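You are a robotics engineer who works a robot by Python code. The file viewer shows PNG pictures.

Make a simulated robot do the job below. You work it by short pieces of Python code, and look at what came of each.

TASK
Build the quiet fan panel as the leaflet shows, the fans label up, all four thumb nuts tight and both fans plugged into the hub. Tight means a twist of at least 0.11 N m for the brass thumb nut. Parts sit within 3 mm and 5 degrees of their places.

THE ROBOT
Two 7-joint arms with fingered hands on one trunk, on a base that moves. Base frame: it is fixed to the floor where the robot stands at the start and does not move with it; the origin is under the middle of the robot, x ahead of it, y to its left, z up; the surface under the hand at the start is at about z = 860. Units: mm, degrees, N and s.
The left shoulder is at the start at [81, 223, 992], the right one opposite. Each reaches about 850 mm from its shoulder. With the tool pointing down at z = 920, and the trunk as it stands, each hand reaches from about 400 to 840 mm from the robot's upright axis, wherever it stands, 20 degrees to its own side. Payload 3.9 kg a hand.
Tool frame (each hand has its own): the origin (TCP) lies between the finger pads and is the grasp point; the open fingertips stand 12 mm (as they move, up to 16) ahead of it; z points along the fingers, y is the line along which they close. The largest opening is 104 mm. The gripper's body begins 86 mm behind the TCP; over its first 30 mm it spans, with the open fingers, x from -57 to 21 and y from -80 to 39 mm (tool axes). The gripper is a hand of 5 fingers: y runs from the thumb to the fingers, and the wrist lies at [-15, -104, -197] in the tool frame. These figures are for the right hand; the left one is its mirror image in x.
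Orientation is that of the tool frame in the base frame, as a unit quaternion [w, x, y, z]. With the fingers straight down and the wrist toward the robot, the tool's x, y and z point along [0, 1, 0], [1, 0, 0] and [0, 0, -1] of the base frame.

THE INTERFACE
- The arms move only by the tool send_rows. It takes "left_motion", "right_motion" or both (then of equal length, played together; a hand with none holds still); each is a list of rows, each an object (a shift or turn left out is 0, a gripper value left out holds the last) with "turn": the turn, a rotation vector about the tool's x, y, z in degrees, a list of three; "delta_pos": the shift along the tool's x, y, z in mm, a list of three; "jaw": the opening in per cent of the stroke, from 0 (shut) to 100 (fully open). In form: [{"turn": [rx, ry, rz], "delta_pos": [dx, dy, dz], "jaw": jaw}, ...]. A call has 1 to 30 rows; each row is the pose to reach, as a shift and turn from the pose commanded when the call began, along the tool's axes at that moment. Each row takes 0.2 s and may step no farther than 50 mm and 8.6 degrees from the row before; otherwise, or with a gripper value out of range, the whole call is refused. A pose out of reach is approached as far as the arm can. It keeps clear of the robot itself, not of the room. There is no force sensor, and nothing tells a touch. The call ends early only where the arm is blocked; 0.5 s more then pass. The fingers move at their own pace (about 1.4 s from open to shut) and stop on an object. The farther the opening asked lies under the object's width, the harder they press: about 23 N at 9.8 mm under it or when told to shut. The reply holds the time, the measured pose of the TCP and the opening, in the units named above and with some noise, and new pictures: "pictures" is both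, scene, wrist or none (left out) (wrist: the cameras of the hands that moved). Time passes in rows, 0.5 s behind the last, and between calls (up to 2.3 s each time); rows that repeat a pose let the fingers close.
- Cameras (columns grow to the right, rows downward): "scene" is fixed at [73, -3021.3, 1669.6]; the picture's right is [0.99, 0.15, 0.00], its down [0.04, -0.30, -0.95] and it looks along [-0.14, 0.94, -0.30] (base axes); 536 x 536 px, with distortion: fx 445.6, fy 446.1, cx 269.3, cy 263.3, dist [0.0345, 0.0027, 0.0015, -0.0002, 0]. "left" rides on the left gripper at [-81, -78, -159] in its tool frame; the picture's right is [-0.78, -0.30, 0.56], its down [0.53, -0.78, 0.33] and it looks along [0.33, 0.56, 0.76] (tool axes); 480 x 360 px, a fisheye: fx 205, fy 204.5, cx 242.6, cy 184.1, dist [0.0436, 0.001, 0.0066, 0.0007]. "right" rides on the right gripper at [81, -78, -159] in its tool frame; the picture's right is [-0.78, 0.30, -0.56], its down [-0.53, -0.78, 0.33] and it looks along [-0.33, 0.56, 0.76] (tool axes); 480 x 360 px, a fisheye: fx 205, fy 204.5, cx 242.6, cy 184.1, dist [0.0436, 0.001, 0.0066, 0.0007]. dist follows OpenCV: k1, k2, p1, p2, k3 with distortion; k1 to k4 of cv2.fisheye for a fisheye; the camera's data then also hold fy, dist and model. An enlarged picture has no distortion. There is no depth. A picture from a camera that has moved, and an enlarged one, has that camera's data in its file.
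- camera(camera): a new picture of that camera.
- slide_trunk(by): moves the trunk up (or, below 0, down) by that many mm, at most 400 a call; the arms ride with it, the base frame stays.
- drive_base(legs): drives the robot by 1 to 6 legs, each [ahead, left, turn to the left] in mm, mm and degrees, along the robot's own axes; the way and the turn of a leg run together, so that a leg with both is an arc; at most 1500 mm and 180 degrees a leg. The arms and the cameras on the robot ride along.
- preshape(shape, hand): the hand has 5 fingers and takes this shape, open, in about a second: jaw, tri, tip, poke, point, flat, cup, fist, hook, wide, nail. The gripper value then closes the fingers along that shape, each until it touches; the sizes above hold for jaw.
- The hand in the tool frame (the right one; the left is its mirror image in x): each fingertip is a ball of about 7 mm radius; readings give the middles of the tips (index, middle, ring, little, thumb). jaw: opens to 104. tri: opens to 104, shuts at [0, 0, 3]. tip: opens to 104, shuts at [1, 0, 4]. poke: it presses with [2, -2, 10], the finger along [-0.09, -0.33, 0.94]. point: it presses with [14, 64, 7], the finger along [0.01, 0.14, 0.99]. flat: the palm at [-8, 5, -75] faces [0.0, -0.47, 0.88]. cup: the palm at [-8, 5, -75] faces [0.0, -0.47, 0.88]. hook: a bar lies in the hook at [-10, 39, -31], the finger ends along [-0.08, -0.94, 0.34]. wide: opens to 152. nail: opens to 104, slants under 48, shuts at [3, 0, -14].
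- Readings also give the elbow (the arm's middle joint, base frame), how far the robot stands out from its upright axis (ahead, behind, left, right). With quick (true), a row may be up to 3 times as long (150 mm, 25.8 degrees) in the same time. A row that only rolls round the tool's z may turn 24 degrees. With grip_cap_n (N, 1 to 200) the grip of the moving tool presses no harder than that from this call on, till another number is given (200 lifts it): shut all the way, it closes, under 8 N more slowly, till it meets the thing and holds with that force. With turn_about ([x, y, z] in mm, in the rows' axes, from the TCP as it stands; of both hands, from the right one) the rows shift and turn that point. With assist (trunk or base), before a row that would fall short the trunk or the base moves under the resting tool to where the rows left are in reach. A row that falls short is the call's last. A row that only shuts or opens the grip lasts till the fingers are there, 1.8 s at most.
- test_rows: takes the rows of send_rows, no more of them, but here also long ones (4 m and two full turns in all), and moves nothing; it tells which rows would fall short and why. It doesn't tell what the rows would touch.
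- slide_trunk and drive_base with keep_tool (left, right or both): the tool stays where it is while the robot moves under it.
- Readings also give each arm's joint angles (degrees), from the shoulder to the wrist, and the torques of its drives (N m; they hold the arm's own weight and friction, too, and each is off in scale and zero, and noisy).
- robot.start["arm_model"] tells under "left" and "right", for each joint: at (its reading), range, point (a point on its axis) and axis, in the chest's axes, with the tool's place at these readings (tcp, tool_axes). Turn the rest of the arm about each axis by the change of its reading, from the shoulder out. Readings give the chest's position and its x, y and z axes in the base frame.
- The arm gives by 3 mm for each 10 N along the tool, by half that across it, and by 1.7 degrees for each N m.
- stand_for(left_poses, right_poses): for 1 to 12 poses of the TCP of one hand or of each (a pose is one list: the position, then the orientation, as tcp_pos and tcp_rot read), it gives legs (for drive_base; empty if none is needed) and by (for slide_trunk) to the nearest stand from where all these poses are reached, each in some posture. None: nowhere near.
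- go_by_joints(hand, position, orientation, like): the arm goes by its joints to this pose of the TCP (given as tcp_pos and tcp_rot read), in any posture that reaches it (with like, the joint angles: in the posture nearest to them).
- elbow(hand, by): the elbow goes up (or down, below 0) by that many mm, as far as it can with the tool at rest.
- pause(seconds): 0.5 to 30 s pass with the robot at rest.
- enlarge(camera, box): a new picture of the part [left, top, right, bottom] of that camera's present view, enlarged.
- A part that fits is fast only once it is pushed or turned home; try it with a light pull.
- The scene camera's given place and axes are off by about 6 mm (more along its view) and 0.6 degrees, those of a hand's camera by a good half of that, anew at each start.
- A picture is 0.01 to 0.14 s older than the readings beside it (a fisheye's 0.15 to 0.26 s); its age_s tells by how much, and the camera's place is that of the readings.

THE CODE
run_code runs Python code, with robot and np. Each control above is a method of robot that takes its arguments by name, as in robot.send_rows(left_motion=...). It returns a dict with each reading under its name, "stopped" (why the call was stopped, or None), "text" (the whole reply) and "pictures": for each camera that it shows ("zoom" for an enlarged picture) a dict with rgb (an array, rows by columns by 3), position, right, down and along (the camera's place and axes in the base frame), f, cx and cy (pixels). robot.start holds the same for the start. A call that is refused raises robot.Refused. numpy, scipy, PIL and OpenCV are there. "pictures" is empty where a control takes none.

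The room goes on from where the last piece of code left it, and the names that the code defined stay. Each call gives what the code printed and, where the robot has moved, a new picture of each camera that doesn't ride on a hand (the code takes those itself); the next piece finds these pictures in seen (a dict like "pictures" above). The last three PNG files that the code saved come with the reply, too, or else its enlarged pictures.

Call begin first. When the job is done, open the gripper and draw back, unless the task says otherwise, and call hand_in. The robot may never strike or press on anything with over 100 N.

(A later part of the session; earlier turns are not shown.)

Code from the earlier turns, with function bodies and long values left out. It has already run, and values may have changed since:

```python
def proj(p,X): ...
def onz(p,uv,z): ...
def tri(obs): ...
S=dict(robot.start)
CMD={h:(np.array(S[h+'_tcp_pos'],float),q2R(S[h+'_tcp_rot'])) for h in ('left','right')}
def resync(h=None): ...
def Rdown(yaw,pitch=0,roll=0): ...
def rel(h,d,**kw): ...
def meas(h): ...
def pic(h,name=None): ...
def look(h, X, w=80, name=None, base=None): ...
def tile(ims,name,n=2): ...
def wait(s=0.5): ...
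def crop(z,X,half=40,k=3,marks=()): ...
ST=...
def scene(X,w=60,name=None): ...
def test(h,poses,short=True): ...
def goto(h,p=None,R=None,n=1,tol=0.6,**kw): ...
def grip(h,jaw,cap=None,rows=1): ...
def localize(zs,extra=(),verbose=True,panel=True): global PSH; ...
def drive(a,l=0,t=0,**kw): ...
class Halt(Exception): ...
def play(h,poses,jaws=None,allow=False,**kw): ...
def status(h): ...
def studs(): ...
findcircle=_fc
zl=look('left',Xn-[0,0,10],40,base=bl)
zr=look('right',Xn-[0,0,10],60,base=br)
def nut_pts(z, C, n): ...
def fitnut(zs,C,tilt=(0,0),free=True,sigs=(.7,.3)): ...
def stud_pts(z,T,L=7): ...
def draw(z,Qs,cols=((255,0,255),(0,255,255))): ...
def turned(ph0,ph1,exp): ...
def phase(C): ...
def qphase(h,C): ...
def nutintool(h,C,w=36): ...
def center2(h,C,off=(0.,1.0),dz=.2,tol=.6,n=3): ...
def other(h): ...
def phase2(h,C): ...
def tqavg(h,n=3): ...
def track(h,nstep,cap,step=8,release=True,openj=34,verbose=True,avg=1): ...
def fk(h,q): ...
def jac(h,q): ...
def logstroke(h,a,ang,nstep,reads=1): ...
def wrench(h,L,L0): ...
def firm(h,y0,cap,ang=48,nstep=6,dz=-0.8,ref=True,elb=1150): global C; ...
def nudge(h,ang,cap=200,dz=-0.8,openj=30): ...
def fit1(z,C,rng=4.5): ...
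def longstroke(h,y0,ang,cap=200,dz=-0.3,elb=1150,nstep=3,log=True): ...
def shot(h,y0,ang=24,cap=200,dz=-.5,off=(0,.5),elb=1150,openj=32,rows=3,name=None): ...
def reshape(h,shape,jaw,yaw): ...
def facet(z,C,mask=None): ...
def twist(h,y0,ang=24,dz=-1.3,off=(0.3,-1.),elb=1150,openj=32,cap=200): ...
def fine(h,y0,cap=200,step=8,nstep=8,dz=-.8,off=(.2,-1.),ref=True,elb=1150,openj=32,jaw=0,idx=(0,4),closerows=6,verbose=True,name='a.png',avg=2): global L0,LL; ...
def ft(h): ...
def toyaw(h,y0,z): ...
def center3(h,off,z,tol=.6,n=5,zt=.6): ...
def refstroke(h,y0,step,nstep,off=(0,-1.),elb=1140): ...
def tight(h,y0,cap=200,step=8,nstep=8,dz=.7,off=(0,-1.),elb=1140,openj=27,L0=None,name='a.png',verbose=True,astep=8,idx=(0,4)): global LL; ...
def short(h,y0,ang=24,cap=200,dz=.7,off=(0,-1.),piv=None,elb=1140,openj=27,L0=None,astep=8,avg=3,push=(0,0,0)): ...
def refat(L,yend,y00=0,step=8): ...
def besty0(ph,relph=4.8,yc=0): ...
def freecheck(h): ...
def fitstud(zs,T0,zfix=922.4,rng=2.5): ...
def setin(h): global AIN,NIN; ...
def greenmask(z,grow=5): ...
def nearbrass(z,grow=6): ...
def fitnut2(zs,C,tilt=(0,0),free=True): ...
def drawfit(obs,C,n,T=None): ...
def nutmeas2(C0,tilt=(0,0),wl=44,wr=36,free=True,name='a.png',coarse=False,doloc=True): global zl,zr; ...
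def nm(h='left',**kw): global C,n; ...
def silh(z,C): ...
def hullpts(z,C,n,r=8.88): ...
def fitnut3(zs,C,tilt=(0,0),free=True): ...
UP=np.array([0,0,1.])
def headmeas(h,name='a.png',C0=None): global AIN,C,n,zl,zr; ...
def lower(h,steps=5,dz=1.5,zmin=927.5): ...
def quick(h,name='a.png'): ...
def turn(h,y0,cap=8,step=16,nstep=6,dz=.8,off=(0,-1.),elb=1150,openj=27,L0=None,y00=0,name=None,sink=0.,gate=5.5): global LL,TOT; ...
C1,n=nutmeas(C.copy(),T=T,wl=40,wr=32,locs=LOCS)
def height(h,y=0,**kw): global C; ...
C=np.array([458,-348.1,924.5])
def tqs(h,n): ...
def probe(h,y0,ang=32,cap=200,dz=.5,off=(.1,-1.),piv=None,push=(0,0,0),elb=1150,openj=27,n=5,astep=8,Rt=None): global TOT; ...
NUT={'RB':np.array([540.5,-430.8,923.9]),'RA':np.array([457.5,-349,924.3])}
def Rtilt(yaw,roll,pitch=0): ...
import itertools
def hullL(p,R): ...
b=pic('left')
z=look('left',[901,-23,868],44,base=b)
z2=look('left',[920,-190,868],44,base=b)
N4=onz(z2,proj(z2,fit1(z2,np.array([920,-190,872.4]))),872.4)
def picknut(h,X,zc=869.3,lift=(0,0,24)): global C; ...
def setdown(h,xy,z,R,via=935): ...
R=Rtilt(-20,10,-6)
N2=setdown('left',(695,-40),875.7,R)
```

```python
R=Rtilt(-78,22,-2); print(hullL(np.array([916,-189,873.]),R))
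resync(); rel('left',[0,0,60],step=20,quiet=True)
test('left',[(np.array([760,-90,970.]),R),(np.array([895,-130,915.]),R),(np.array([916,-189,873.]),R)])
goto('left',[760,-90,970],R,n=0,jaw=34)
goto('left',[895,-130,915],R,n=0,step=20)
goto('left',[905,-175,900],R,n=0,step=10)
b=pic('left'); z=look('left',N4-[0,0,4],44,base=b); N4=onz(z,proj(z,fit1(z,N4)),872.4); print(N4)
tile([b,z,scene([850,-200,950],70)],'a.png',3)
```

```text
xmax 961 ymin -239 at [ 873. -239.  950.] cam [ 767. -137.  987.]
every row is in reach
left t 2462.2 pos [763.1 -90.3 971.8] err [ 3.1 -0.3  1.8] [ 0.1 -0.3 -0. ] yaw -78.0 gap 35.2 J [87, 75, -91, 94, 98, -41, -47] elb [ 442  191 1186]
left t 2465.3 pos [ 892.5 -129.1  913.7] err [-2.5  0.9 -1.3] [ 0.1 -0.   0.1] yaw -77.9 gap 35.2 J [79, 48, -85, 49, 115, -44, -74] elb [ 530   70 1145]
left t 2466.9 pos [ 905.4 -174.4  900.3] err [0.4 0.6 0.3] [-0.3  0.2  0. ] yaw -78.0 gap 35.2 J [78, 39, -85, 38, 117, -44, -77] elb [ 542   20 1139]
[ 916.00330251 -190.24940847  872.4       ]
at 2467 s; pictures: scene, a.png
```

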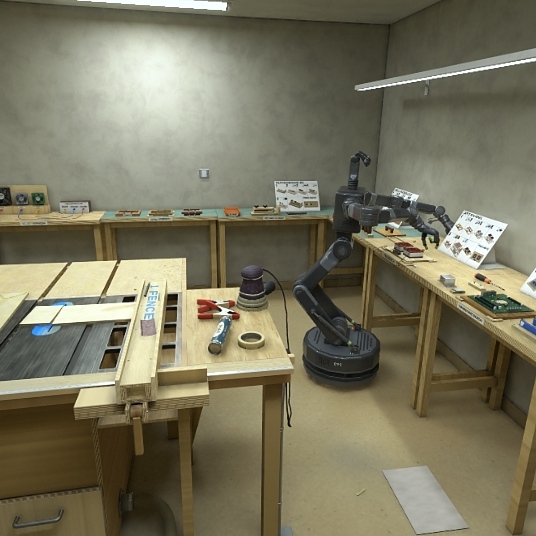

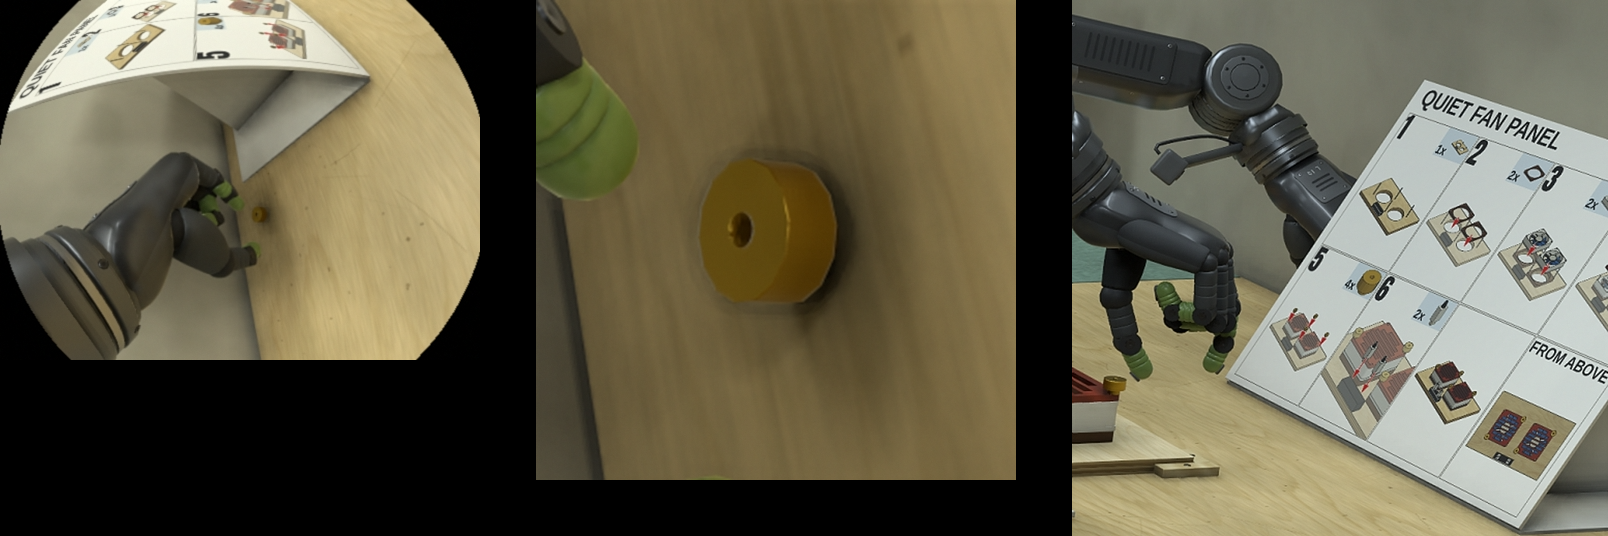

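```python
top4=picknut('left',N4,zc=869.6,lift=(-8,10,22)); ZP4=None; status('left')
```

```text
before [ 1.3  0.3 -0.5] [ 918.1 -189.9  872.4] [ 915.6 -191.5  873.5]
[[-1.3, 10.0, 3.7], [1.7, -17.0, 3.0]] 12.1
[[-1.0, 11.3, 3.2], [1.0, -17.2, 3.0]] 11.3
left t 2477.5 pos [ 907.7 -182.1  893.6] err [0.2 1.9 2.3] [ 0.1 -0.3  0.1] yaw -77.9 gap 11.3 J [77, 37, -83, 37, 114, -43, -77] elb [ 540    9 1132]
at 2478 s; pictures: scene, a.png
```

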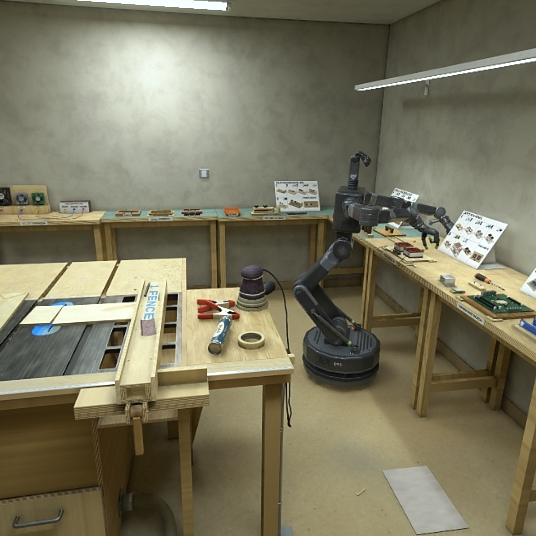

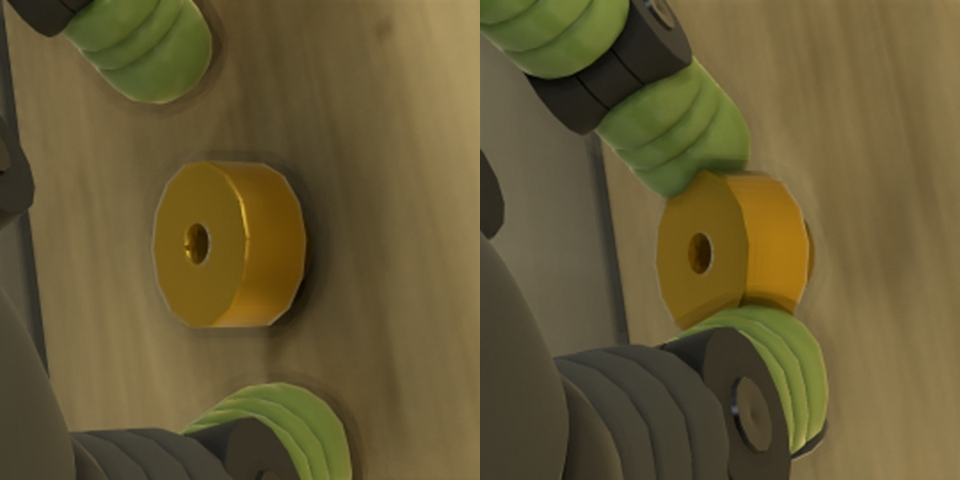

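```python
R=Rtilt(-78,24,-2)
goto('left',[880,-120,925],R,n=0,step=15,quiet=True)
N4=setdown('left',(700,-125),873.9,R,via=925)
```

```text
left t 2485.8 pos [ 698.5 -126.6  874.3] err [-1.5 -1.6 -1.7] [ 0.1 -0.1  0. ] yaw -78.0 gap 12.1 J [80, 74, -103, 106, 67, -24, -18] elb [ 444  195 1175]
[[-1.0, 11.3, 3.2], [1.0, -17.2, 3.0]]
nut now [ 703.  -124.   872.4]
at 2489 s; pictures: scene, a.png
```

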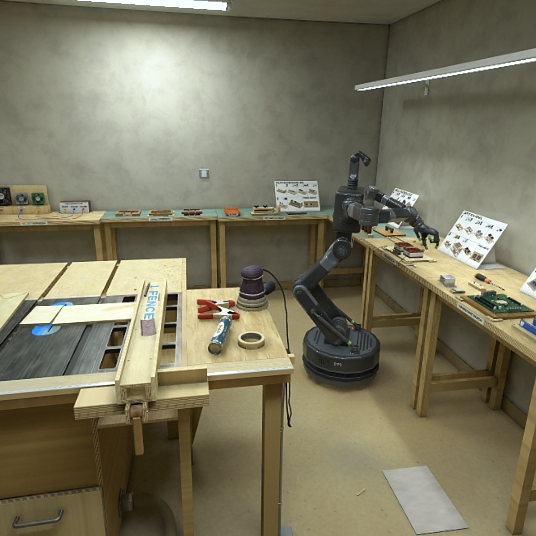

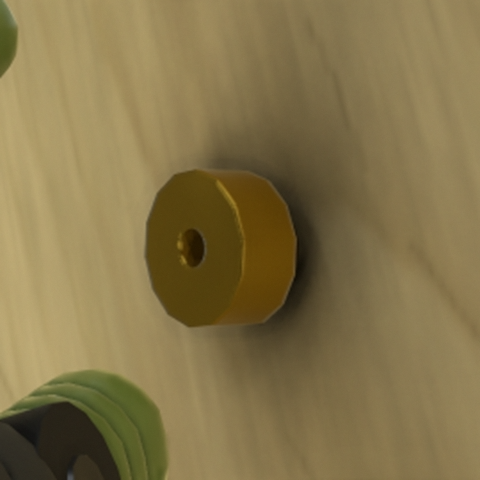

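```python
resync(); rel('left',[0,0,80],step=20,quiet=True)
goto('left',[650,-230,1030],Rdown(-25),n=0)
drive(0,0,23.7); drive(-90,0,0)
status('left'); status('right')
for X in (N2,N4): test('left',[(np.r_[X[:2],990],Rdown(0)),(np.r_[X[:2],873],Rdown(0))])
for k in ('LA','LB'): test('left',[(np.r_[ST[k][:2],990],Rdown(0)),(np.r_[ST[k][:2],925],Rdown(8)),(np.r_[ST[k][:2],925],Rdown(-95))])
```

```text
left t 2492.8 pos [ 648. -232. 1030.] err [-2. -2.  0.] [-0.   0.1 -0.3] yaw -25.3 gap 34.4 J [96, 59, -89, 118, 62, -73, 61] elb [ 503  126 1212]
elbows [ 313.  250. 1211.] [ 253. -781. 1216.] base [ 118.3 -251.7] 1.0 chest [ 100. -249. 1196.] [-310.0, 81.0]
elbows [ 224.  250. 1212.] [ 165. -781. 1218.] base [  31.  -250.9] 1.1 chest [  11. -252. 1196.] [-310.0, 81.0]
left t 2497.4 pos [ 504.1  -13.4 1029.2] err [0. 0. 0.] [0. 0. 0.] yaw -0.6 gap 34.4 J [96, 59, -89, 118, 62, -73, 61] elb [ 224  250 1212]
right t 2497.4 pos [ 505.8 -537.8 1020.8] err [0. 0. 0.] [0. 0. 0.] yaw 1.5 gap 32.5 J [105, 74, -105, 126, -129, 59, -116] elb [ 165 -781 1218]
every row is in reach
every row is in reach
every row is in reach
every row is in reach
at 2497 s; pictures: scene
```

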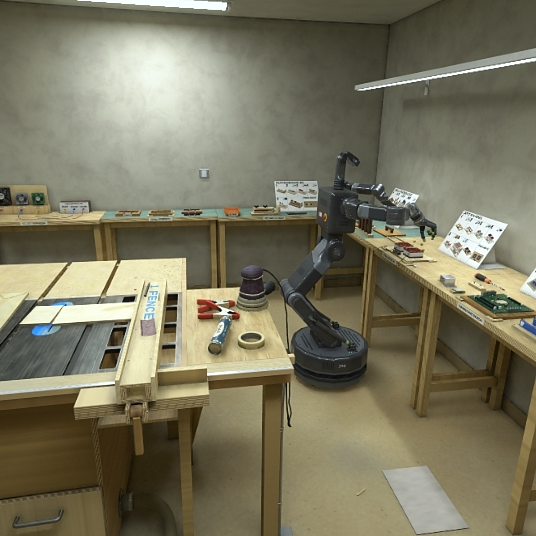

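```python
resync()
goto('right',[580,-535,945.],Rdown(10,-15),n=0,step=25)
goto('left',[N4[0],N4[1],985],Rdown(-10),n=0,jaw=34)
goto('left',[N4[0],N4[1],905],Rdown(-10),n=0,step=15,quiet=True)
z=look('left',N4-[0,0,4],44); N4=onz(z,proj(z,fit1(z,N4,6)),872.4); print(N4)
picknut('left',N4,zc=869.5)
```

```text
right t 2499.8 pos [ 580.2 -536.6  944.6] err [ 0.2 -1.6 -0.4] [ 0.2 -0.  -0.2] yaw 9.8 gap 32.5 J [92, 66, -107, 108, -141, 37, -117] elb [ 207 -763 1191]
left t 2502.6 pos [ 703.8 -121.8  984.1] err [ 0.8  2.2 -0.9] [0.1 0.2 0.2] yaw -9.8 gap 34.4 J [89, 22, -88, 62, 67, -58, 35] elb [ 352   87 1185]
[ 700.67793209 -122.06743179  872.4       ]
before [-0.5 -0.4 -1.2] [ 700.1 -121.6  872.4] [ 701.7 -121.3  874.4]
[[-1.4, 11.8, 3.7], [0.7, -15.1, 3.4]] 13.4
[[-1.4, 11.8, 3.7], [-1.5, -14.8, 3.2]] 13.2
at 2514 s; pictures: scene, a.png
```

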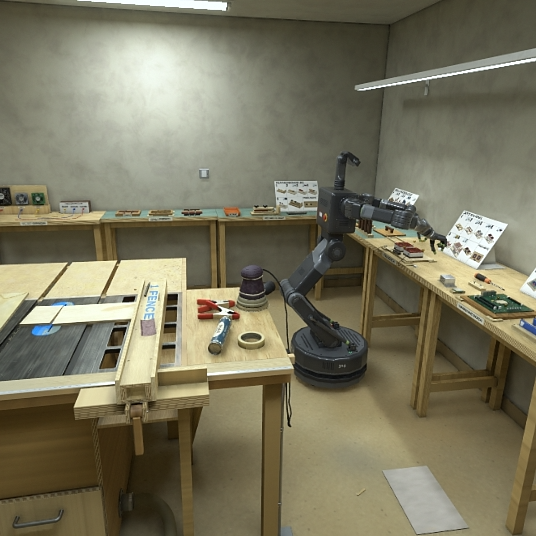

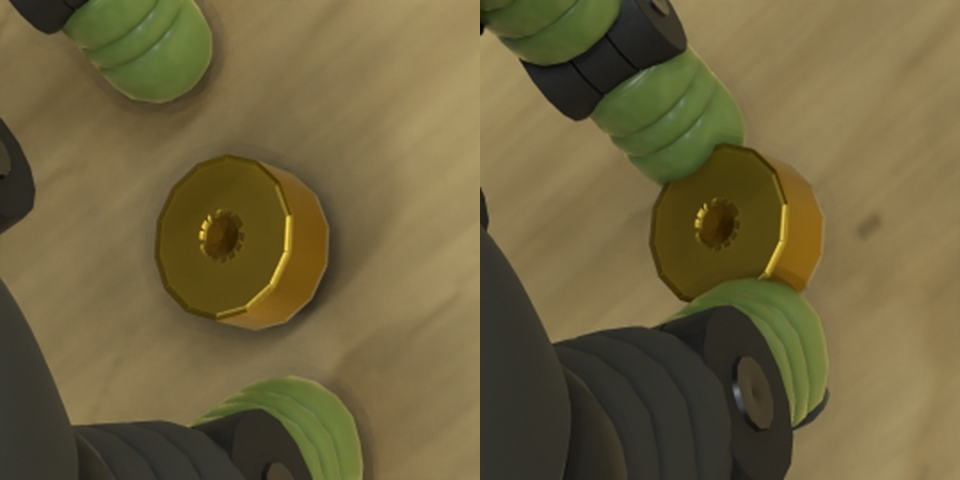

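```python
resync(); rel('left',[0,0,70],step=20,quiet=True)
goto('left',[541,-298,975],Rdown(-10),n=0,step=25,quiet=True)
goto('left',[541,-298,948],Rdown(-10),n=0,step=8)
T=studs()['LB'].copy()
LOCS=([[500,-520,870],[420,-430,870],[640,-350,865],[620,-450,865],[440,-480,870],[680,-280,861]],[[500,-520,870],[620,-480,865],[640,-400,865],[440,-480,870],[690,-540,862]])
AIN=np.array([-.4,-1,1.2]); headmeas('left',name=None)
T,s=fitstud([zl,zr],T,rng=3); print(T,s)
tile([draw(z,[nut_pts(z,C,UP),stud_pts(z,T)]) for z in (zl,zr)]+[crop(dict(z,rgb=np.asarray(draw(z,[stud_pts(z,T)]))),T,60,4) for z in (zl,zr)],'a.png')
```

```text
left t 2519.2 pos [ 541.6 -299.5  948.9] err [ 0.6 -1.5  0.9] [-0.3 -0.2  0.4] yaw -9.6 gap 13.2 J [89, 12, -95, 94, 51, -74, 78] elb [ 367   32 1177]
inl 97 56 top [ 545.62 -307.67  954.95] tilt [-1.9 -4.5] res 0.08 off [ 6.71 -8.71] gap over tip 20.5 in tool [-7.4  5.3 -6. ] [[-1.4, 11.8, 3.7], [-1.5, -14.8, 3.2]]
[ 539.71588397 -299.95766568  922.4       ] 1.1764574964938608
at 2519 s; pictures: scene, a.png
```

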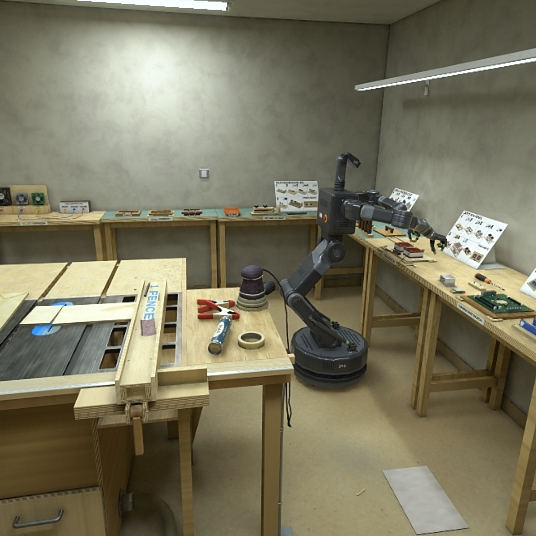

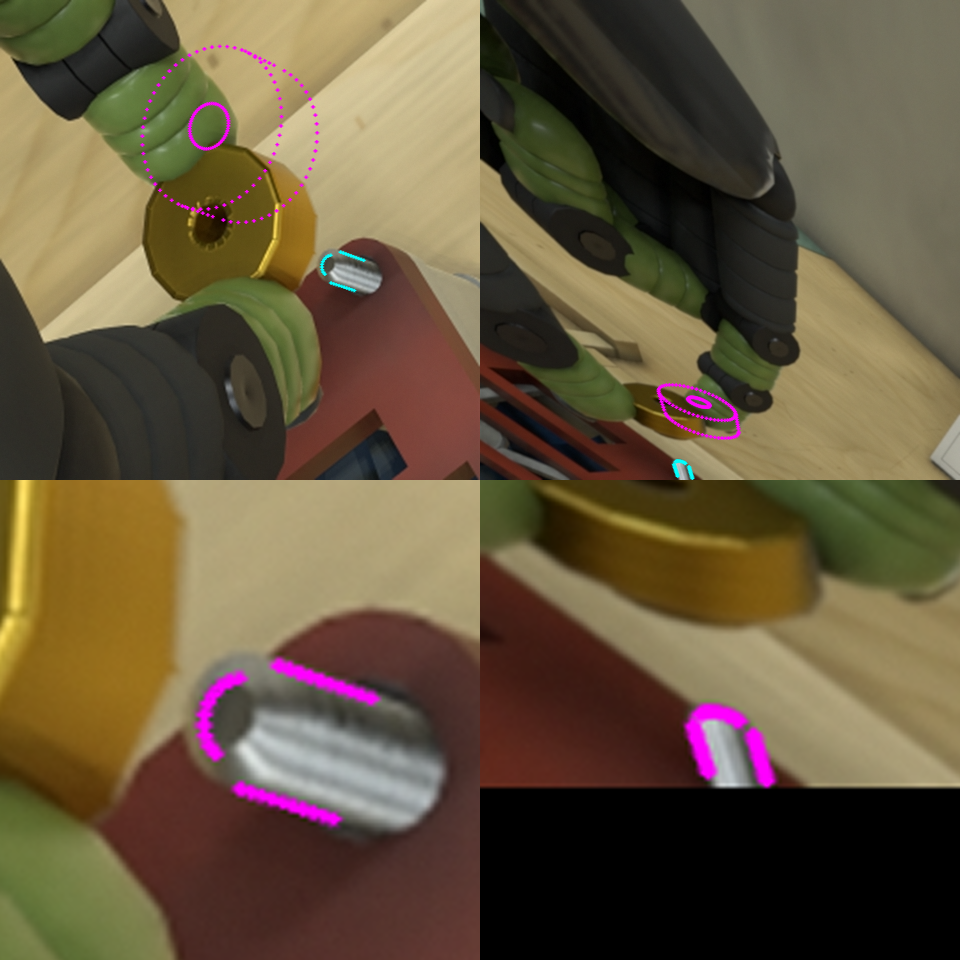

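```python
goto('right',[600,-530,950.],Rdown(22,-15),n=0,step=25)
AIN=np.array([-.4,-1,1.2]); print(proj(pic('right'),T)); headmeas('left',name=None)
T,s=fitstud([zl,zr],T,rng=2); print(T,s)
tile([draw(z,[nut_pts(z,C,UP),stud_pts(z,T)]) for z in (zl,zr)],'a.png')
```

```text
right t 2521.1 pos [ 599.6 -527.5  949.7] err [-0.4  2.5 -0.3] [-0.2  0.2  0.1] yaw 22.1 gap 32.5 J [103, 63, -117, 101, -119, 24, -141] elb [ 223 -756 1216]
[64.41880706 94.44037825]
inl 100 50 top [ 544.11 -305.37  953.98] tilt [-1.5 -5.3] res 0.09 off [ 4.39 -5.41] gap over tip 19.6 in tool [-5.8  3.3 -5. ] [[-1.4, 11.8, 3.7], [0.1, -14.6, 2.4]]
[ 539.91588397 -299.75766568  922.4       ] 1.1755220036864051
at 2521 s; pictures: scene, a.png
```

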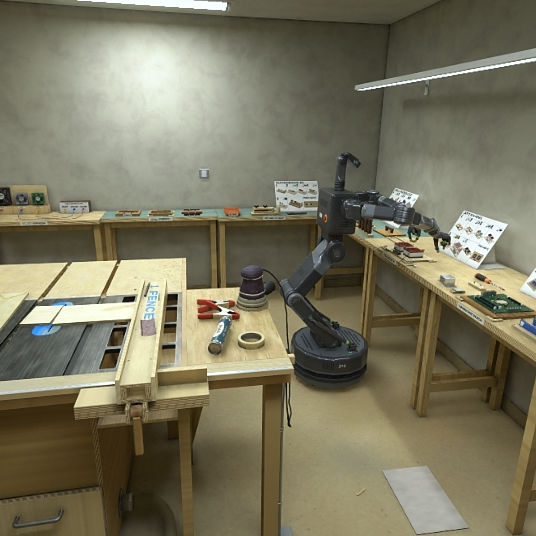

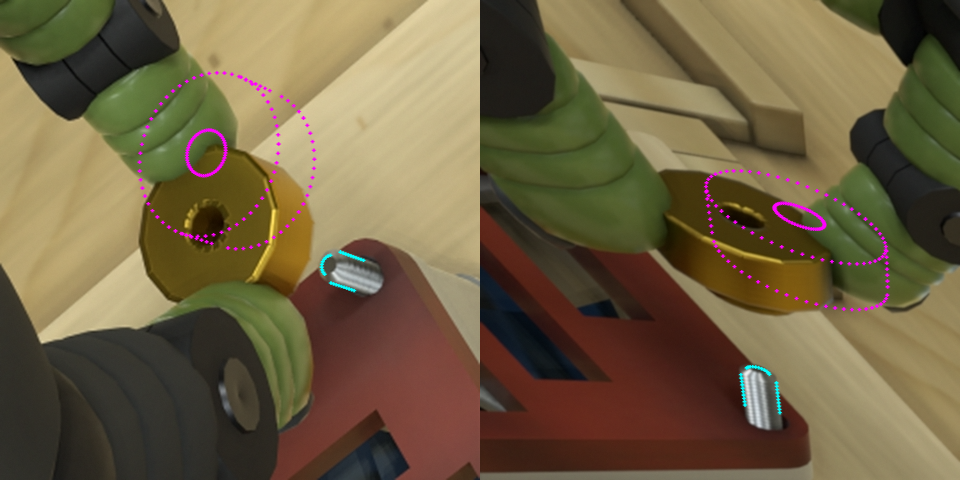

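```python
def headmeas(h,name='a.png',C0=None):
    global zl,zr,C,n,AIN
    p,R=meas(h); C0=p+R@AIN if C0 is None else C0
    bl=pic('left'); br=pic('right'); wl,wr=(44,34) if h=='left' else (34,44)
    zl=look('left',C0-[0,0,9],wl,base=bl); zr=look('right',C0-[0,0,9],wr,base=br)
    ins=lambda b,P: 10<proj(b,P)[0]<470 and 5<proj(b,P)[1]<355
    ll=[look('left',P,100,base=bl) for P in LOCS[0] if ins(bl,P)]; lr=[look('right',P,100,base=br) for P in LOCS[1] if ins(br,P)]
    a=localize(ll,[zl],verbose=False); b=localize(lr,[zr],verbose=False)
    X=fitnut([zl,zr],C0,(0,0),False,sigs=(1.0,.5,.3))[0]
    obs=[(z,proj(z,findcircle(z,X,2.3,1.6)[0])) for z in (zl,zr)]; H,res=tri(obs)
    C=X; n=UP.copy(); AIN=R.T@(C-p)
    print('inl',a,b,'top',np.round(C,2),'hole',np.round(H,2),res,'off',np.round((C-T)[:2],2),'over tip %.1f'%(C[2]-12-T[2]),'in tool',np.round(AIN,1),'tcp',p)
    if name: tile([draw(z,[nut_pts(z,C,UP),stud_pts(z,T)]) for z in (zl,zr)],name)
    return C
AIN=np.array([-.4,-1,1.5]); headmeas('left');
```

```text
inl 104 51 top [ 540.46 -298.97  948.11] hole [ 540.53 -298.86  948.07] [0.04 0.04] off [0.55 0.78] over tip 13.7 in tool [-0.1 -1.3  0.8] tcp [ 541.8 -299.1  948.9]
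at 2521 s; pictures: a.png
```

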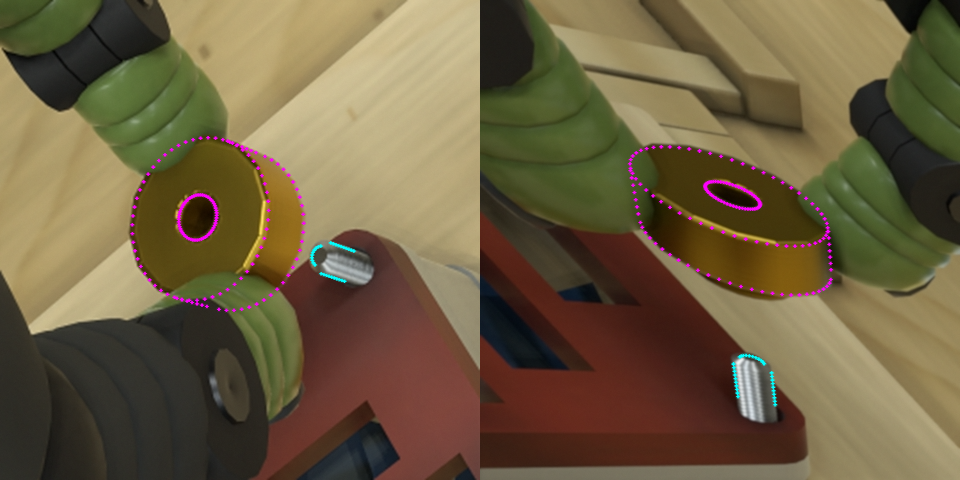

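```python
def approach(h,ztop,tol=.45,n=4):
    for i in range(n):
        d=np.r_[(T-C)[:2],ztop-C[2]]
        if i and np.linalg.norm(d[:2])<tol and abs(d[2])<.9: break
        rel(h,d*(1 if i==0 else .8),step=2.5,hold=2,quiet=True); headmeas(h)
approach('left',939,tol=.8,n=2); approach('left',935.8)
```

```text
inl 102 52 top [ 540.34 -299.52  939.98] hole [ 540.26 -299.39  939.87] [0.13 0.13] off [0.43 0.24] over tip 5.6 in tool [-1.5 -1.5  1. ] tcp [ 542.1 -298.3  941. ]
inl 108 52 top [ 540.3  -299.44  938.59] hole [ 540.31 -299.31  938.48] [0.13 0.13] off [0.38 0.32] over tip 4.2 in tool [-1.2 -0.8  1.3] tcp [ 541.3 -298.4  939.9]
inl 115 46 top [ 539.95 -300.12  935.84] hole [ 540.02 -300.    935.8 ] [0.04 0.04] off [ 0.04 -0.36] over tip 1.4 in tool [-1.6 -0.2  1.8] tcp [ 540.4 -298.6  937.6]
at 2524 s; pictures: scene, a.png
```

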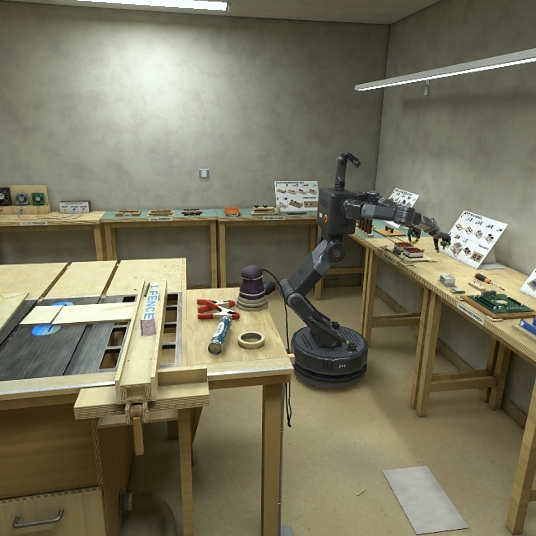

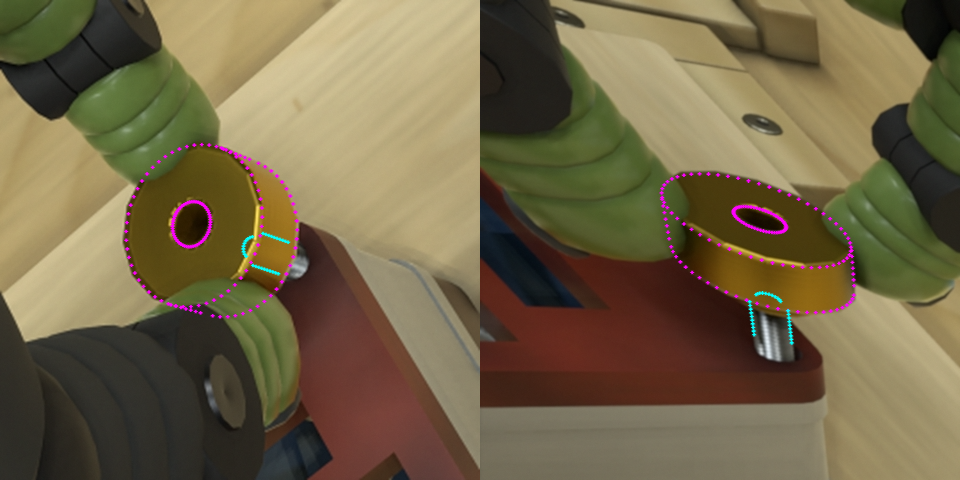

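```python
def lower(h,steps=7,dz=1.4,zmin=928.0):
    for i in range(steps):
        e=(T-C)[:2]; a0=AIN.copy()
        rel(h,[e[0]*.5,e[1]*.5,-dz],step=2,hold=2,quiet=True); headmeas(h)
        if C[2]<zmin or AIN[2]<a0[2]-1.8 or np.linalg.norm((T-C)[:2])>2: break
lower('left'); status('left')
```

```text
inl 100 47 top [ 539.06 -299.97  934.74] hole [ 539.09 -299.9   934.78] [0.04 0.04] off [-0.85 -0.22] over tip 0.3 in tool [-0.5 -0.7  0.8] tcp [ 539.8 -299.6  935.5]
inl 104 47 top [ 540.13 -299.46  933.78] hole [ 540.07 -299.36  933.7 ] [0.17 0.17] off [0.22 0.3 ] over tip -0.6 in tool [-2.2 -1.1  1.5] tcp [ 541.6 -297.5  935.3]
inl 115 51 top [ 539.81 -300.34  931.29] hole [ 539.98 -300.21  931.25] [0.04 0.04] off [-0.11 -0.58] over tip -3.1 in tool [-1.4 -0.6  0.7] tcp [ 540.6 -299.   932. ]
inl 113 47 top [ 540.01 -300.38  930.62] hole [ 540.19 -300.25  930.58] [0.04 0.04] off [ 0.1  -0.62] over tip -3.8 in tool [-0.3 -1.5  1. ] tcp [ 541.5 -300.3  931.6]
inl 112 48 top [ 540.11 -300.54  929.92] hole [ 540.27 -300.29  929.8 ] [0. 0.] off [ 0.19 -0.79] over tip -4.5 in tool [-0.4 -1.2  1.8] tcp [ 541.4 -300.3  931.7]
inl 104 48 top [ 540.27 -299.6   928.23] hole [ 540.27 -299.42  928.31] [0.04 0.04] off [0.35 0.16] over tip -6.2 in tool [-1.6  0.1  1.9] tcp [ 540.4 -298.   930.1]
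inl 110 52 top [ 539.97 -299.81  927.14] hole [ 539.96 -299.71  927.34] [0.09 0.09] off [ 0.05 -0.05] over tip -7.3 in tool [-2.4 -1.6  1.5] tcp [ 541.9 -297.7  928.6]
left t 2529.1 pos [ 541.9 -297.7  928.6] err [2.1 0.5 3.1] [-0.3 -0.2  0.4] yaw -9.6 gap 11.5 J [87, 12, -96, 93, 48, -72, 78] elb [ 371   30 1165]
at 2529 s; pictures: scene, a.png
```

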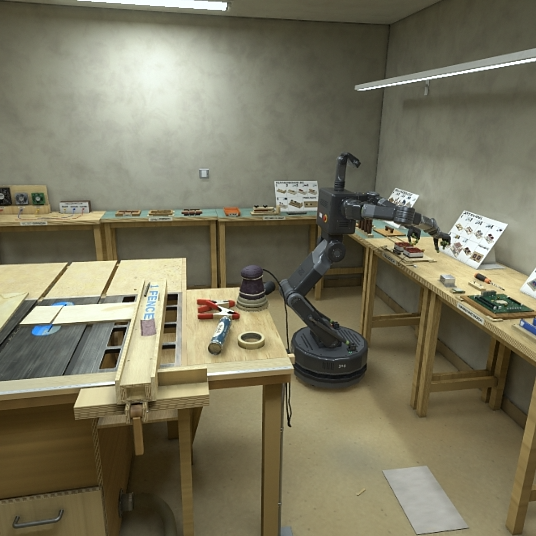

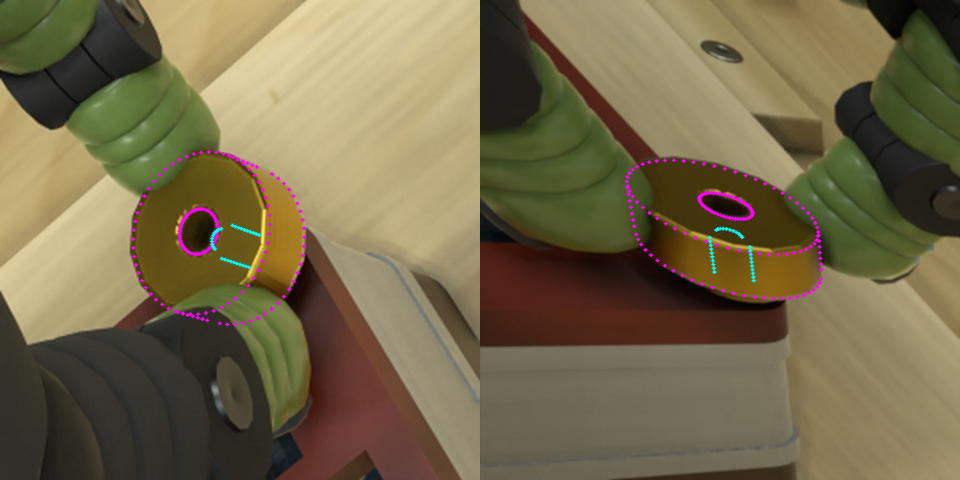

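```python
grip('left',27); resync('left'); rel('left',[0,0,4],quiet=True)
TOT=0; C=np.array([540,-299.8,927.1])
for k in range(2):
    for i in range(4):
        a=turn('left',0,sink=.2); C[2]-=a/360*.7
    height('left',-8)
```

```text
left t 2530.9 pos [ 542.2 -297.5  928.5] err [2.4 0.7 3. ] [-0.3 -0.2  0.4] yaw -9.6 gap 26.8 J [87, 12, -96, 93, 48, -72, 78] elb [ 371   30 1165]
y0 0 cap 8 start [-0.4 -1.5  0.8] adv 89 total 89 ok | nut [9, 25, 42, 58, 74, 90] x [-0.4, 0.1, -0.3, -0.4, -0.4, -0.3] thumb [-1.1, 0.0, 0.0, 0.0, 0.0, 0.2] Mz []
y0 0 cap 8 start [ 0.2 -0.6  1.1] adv 99 total 189 ok | nut [18, 35, 53, 66, 82, 99] x [-0.7, 0.0, -0.2, -0.8, -0.6, 0.1] thumb [-0.3, -0.3, 0.2, -0.8, -0.8, -0.6] Mz []
y0 0 cap 8 start [-0.  -0.4  0.5] adv 83 total 272 ok | nut [3, 19, 37, 56, 64, 82] x [0.3, 0.4, 0.8, 1.1, 0.5, 1.6] thumb [-1.6, -1.6, 0.1, -0.1, -1.1, 0.1] Mz []
y0 0 cap 8 start [ 0.1 -0.6  0.9] adv 100 total 372 ok | nut [17, 35, 52, 68, 80, 100] x [-0.0, 0.3, 0.4, 0.7, -0.5, 0.4] thumb [-1.1, -0.3, -0.3, -0.4, -2.5, -0.1] Mz []
inl 103 48 nut top [ 538.51 -298.48  926.55] tilt [-0.  -0.1] bottom-tip [-1.39  1.29 -7.85]
y0 0 cap 8 start [ 0.7 -0.8  1.4] adv 83 total 456 ok | nut [3, 17, 35, 51, 67, 83] x [0.3, 0.1, 0.7, 0.7, 1.0, 1.8] thumb [-1.2, -1.2, 0.3, 0.3, 0.3, 0.3] Mz []
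y0 0 cap 8 start [-1.  -1.5  1.4] adv 99 total 554 ok | nut [15, 30, 45, 65, 82, 99] x [-0.2, -0.5, -0.9, 0.2, 0.0, 0.2] thumb [-0.1, -0.1, -1.2, 0.3, 1.2, 0.8] Mz []
y0 0 cap 8 start [-0.4 -1.   1.3] adv 90 total 644 ok | nut [14, 30, 46, 62, 76, 90] x [-1.6, -1.8, -1.3, -0.8, -0.6, -1.6] thumb [-0.2, -0.2, -0.2, -0.3, -0.3, -0.3] Mz []
y0 0 cap 8 start [ 0.2 -0.8  1.1] adv 94 total 739 ok | nut [13, 29, 46, 61, 77, 94] x [0.3, 0.5, 0.8, 0.9, 1.3, 1.2] thumb [0.1, 0.1, 0.1, 0.1, 0.1, 0.1] Mz []
inl 5 43 nut top [ 538.45 -297.81  925.28] tilt [0. 0.] bottom-tip [-1.47  1.94 -9.12]
at 2655 s; pictures: scene, a.png
```

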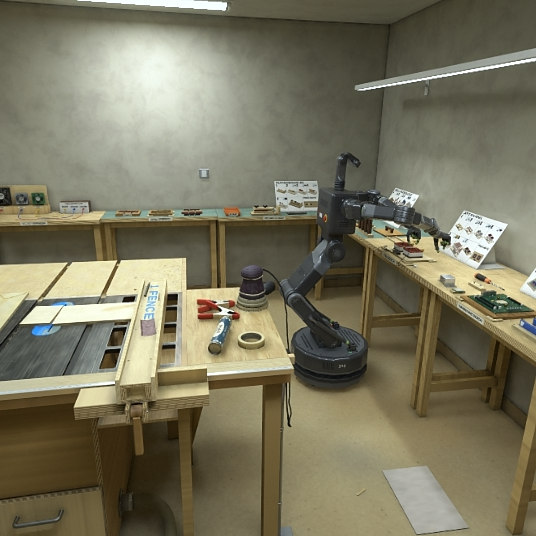

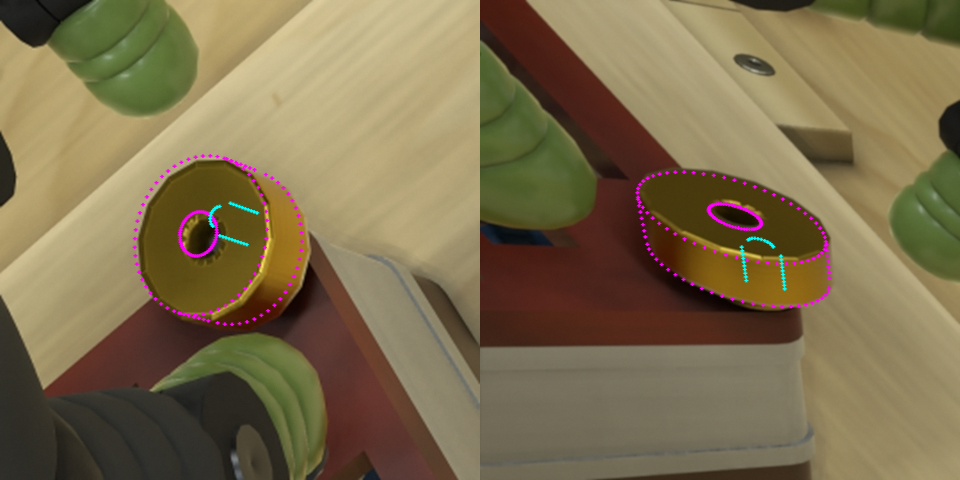

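```python
C[2]=925.65
for i in range(4):
    a=turn('left',0,sink=.2,dz=.9); C[2]-=a/360*.7
NUT['LB']=C.copy(); TOTS={'RA':1444,'LB':TOT}
toyaw('left',-10,C[2]+12); resync(); rel('left',[0,0,60],step=20,quiet=True)
goto('left',[N2[0],N2[1],985],Rdown(-10),n=0,jaw=34)
goto('left',[N2[0],N2[1],905],Rdown(-10),n=0,step=15,quiet=True)
z=look('left',N2-[0,0,4],44); N2=onz(z,proj(z,fit1(z,N2,6)),872.4); print(N2)
picknut('left',N2,zc=869.5)
```

```text
y0 0 cap 8 start [ 0.1 -1.6  0.6] adv 102 total 840 ok | nut [18, 35, 53, 68, 82, 101] x [-0.2, -0.3, -0.1, 0.4, -0.1, 0.7] thumb [0.2, -0.6, -0.6, -1.6, -1.6, 0.1] Mz []
y0 0 cap 8 start [-0.  -1.5  0.5] adv 85 total 925 ok | nut [5, 19, 35, 53, 69, 84] x [-0.0, 0.8, 0.4, 1.4, 1.4, 1.3] thumb [-0.1, -0.1, 0.0, 0.1, 0.1, 0.1] Mz []
y0 0 cap 8 start [ 0.3 -0.9  0.5] adv 100 total 1025 ok | nut [18, 34, 50, 65, 82, 99] x [-0.1, -0.0, 0.0, 0.1, 0.1, 1.4] thumb [-0.2, -0.2, -0.2, -0.2, -0.1, 0.5] Mz []
y0 0 cap 8 start [ 0.3 -0.9  1.2] adv 80 total 1105 ok | nut [17, 36, 49, 48, 61, 79] x [-0.0, 0.7, 1.1, 1.4, 1.4, 1.9] thumb [-0.2, -0.2, -0.3, -1.1, -1.0, 0.4] Mz []
left t 2721.9 pos [691.7 -32.6 985.8] err [-2.2  3.4  0.8] [-0.1 -0.3 -0.1] yaw -10.1 gap 36.3 J [91, 34, -91, 68, 74, -54, 28] elb [ 322  149 1189]
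[690.6001666  -37.93046559 872.4       ]
before [0.1 0.1 0.1] [690.8 -37.1 872.4] [691.7 -37.4 873.1]
[[-0.6, 13.2, 4.4], [0.9, -16.0, 3.3]] 11.7
[[-0.9, 12.3, 3.8], [0.9, -16.0, 3.3]] 12.7
at 2732 s; pictures: scene, a.png
```

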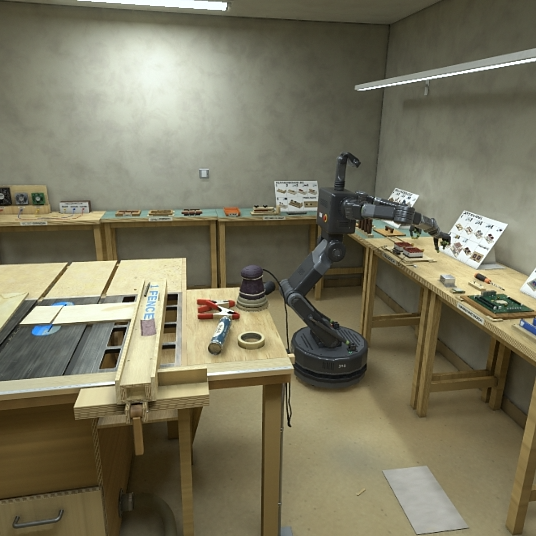

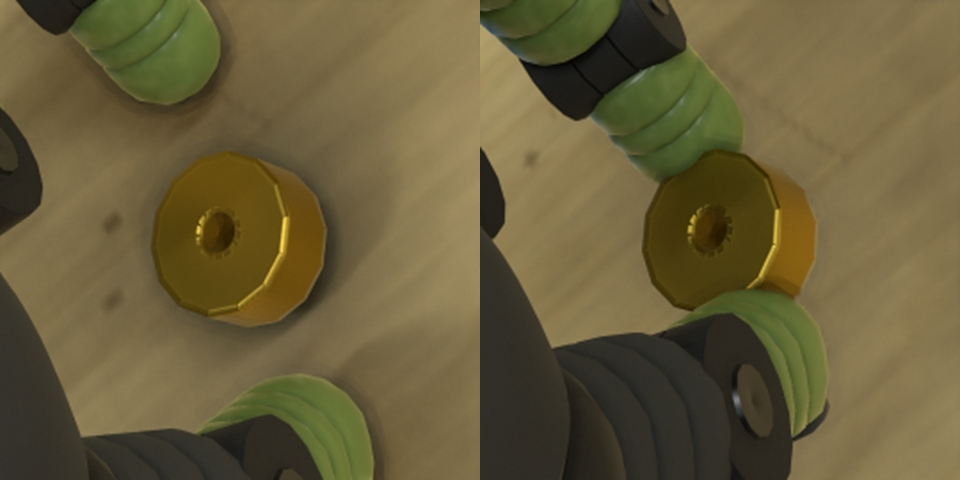

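```python
resync(); rel('left',[0,0,70],step=20,quiet=True)
goto('right',[580,-500,975.],Rdown(20,-15),n=0,step=25,quiet=True)
goto('right',[520,-450,962.],Rdown(20,-15),n=0,step=20)
goto('left',[457,-215,975],Rdown(-10),n=0,step=25,quiet=True)
goto('left',[457,-215,948],Rdown(-10),n=0,step=8); wait(.5)
T=studs()['LA'].copy()
LOCS=([[420,-430,870],[400,-300,865],[640,-350,865],[600,-250,865],[440,-480,870],[420,-250,870]],[[420,-430,870],[620,-480,865],[640,-400,865],[440,-480,870],[620,-300,862]])
AIN=np.array([0,-1.8,.8]); headmeas('left',name=None)
T,s=fitstud([zl,zr],T,rng=3); print(T,s)
tile([draw(z,[nut_pts(z,C,UP),stud_pts(z,T)]) for z in (zl,zr)],'a.png')
```

```text
right t 2735.8 pos [ 518.5 -451.   963.2] err [-1.5 -1.   1.2] [ 0.2 -0.  -0. ] yaw 19.9 gap 32.5 J [97, 66, -109, 124, -144, 43, -114] elb [ 211 -765 1197]
left t 2740.2 pos [ 456.5 -215.9  948.7] err [-0.5 -0.9  0.7] [-0.3  0.2  0. ] yaw -10.0 gap 13.8 J [90, 28, -97, 120, 48, -79, 86] elb [ 343  117 1182]
inl 89 49 top [ 454.39 -216.57  948.55] hole [ 454.19 -216.45  948.45] [0.13 0.13] off [-1.59 -0.07] over tip 14.1 in tool [-1.  -2.   0.1] tcp [ 456.5 -215.9  948.6]
[ 455.18086626 -216.291706    922.4       ] 1.0059767173092102
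at 2741 s; pictures: scene, a.png
```

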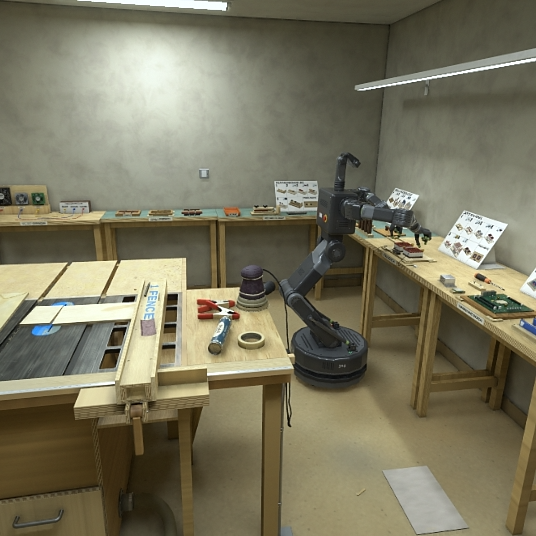

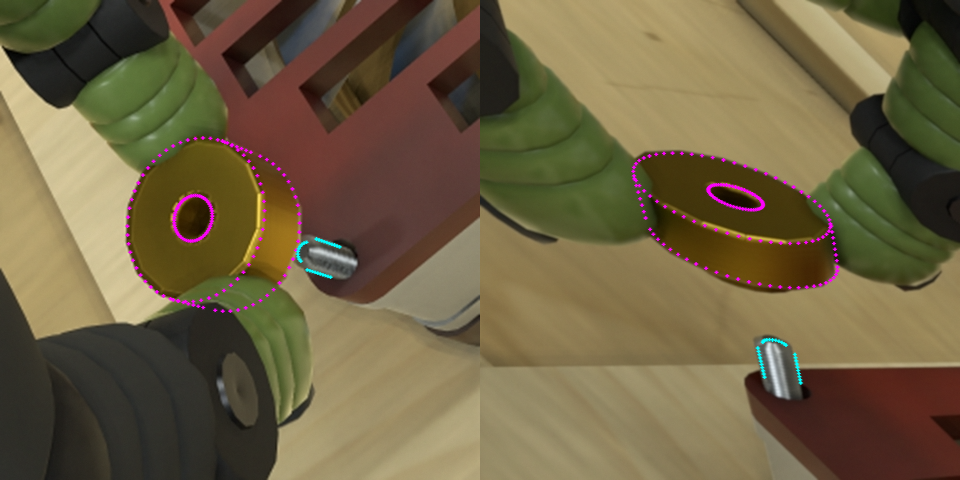

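```python
T=np.array([455.1,-216.1,922.5])
approach('left',939,tol=.8,n=2); approach('left',935.8,n=5)
if np.linalg.norm((T-C)[:2])<.7: lower('left')
status('left')
```

```text
inl 90 56 top [ 454.13 -215.81  940.15] hole [ 453.89 -215.78  940.22] [0.18 0.18] off [-0.97  0.29] over tip 5.6 in tool [-1.7 -2.1 -0.6] tcp [ 456.5 -214.5  939.5]
inl 92 48 top [ 455.62 -215.06  938.63] hole [ 455.41 -215.16  938.74] [0.22 0.22] off [0.52 1.04] over tip 4.1 in tool [-2.2 -1.8 -0.4] tcp [ 457.8 -213.2  938.2]
inl 94 46 top [ 454.17 -216.82  935.59] hole [ 453.98 -216.73  935.57] [0.09 0.09] off [-0.93 -0.72] over tip 1.1 in tool [-0.6 -1.6 -0.2] tcp [ 455.8 -216.5  935.4]
inl 97 52 top [ 454.74 -215.42  935.44] hole [ 454.53 -215.21  935.35] [0.14 0.14] off [-0.36  0.68] over tip 0.9 in tool [-1.  -1.9 -0.7] tcp [ 456.8 -214.8  934.7]
inl 96 49 top [ 455.68 -216.68  936.15] hole [ 455.48 -216.57  936.05] [0.13 0.13] off [ 0.58 -0.58] over tip 1.7 in tool [-0.8 -2.9  0.2] tcp [ 458.7 -216.4  936.3]
inl 84 52 top [ 455.02 -216.25  936.21] hole [ 454.89 -216.12  936.06] [0.09 0.09] off [-0.08 -0.15] over tip 1.7 in tool [ 0.  -1.8  0.8] tcp [ 456.8 -216.6  937. ]
inl 87 51 top [ 454.97 -216.21  934.95] hole [ 454.91 -216.26  935.08] [0. 0.] off [-0.13 -0.11] over tip 0.5 in tool [ 0.5 -2.2  0.3] tcp [ 457.  -217.1  935.3]
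inl 84 53 top [ 456.21 -216.82  933.89] hole [ 456.15 -216.53  933.62] [0.09 0.09] off [ 1.11 -0.72] over tip -0.6 in tool [-1.3 -1.1 -0.7] tcp [ 457.5 -215.7  933.2]
inl 89 47 top [ 455.78 -215.69  931.57] hole [ 455.65 -215.59  931.72] [0.13 0.13] off [0.68 0.41] over tip -2.9 in tool [ 0.  -1.6  0.3] tcp [ 457.4 -216.   931.9]
inl 86 54 top [ 456.04 -216.29  930.89] hole [ 455.96 -215.97  930.56] [0.05 0.05] off [ 0.94 -0.19] over tip -3.6 in tool [-1.3 -1.  -0.1] tcp [ 457.3 -215.2  930.8]
inl 92 46 top [ 454.99 -216.33  927.95] hole [ 454.88 -216.23  927.86] [0.14 0.14] off [-0.11 -0.23] over tip -6.6 in tool [-1.5 -1.5  1.5] tcp [ 456.7 -215.1  929.4]
left t 2749.7 pos [ 456.7 -215.1  929.4] err [-0.6 -0.2  1.5] [-0.3  0.2  0. ] yaw -10.0 gap 12.5 J [89, 28, -99, 120, 45, -77, 88] elb [ 339  117 1175]
at 2750 s; pictures: scene, a.png
```

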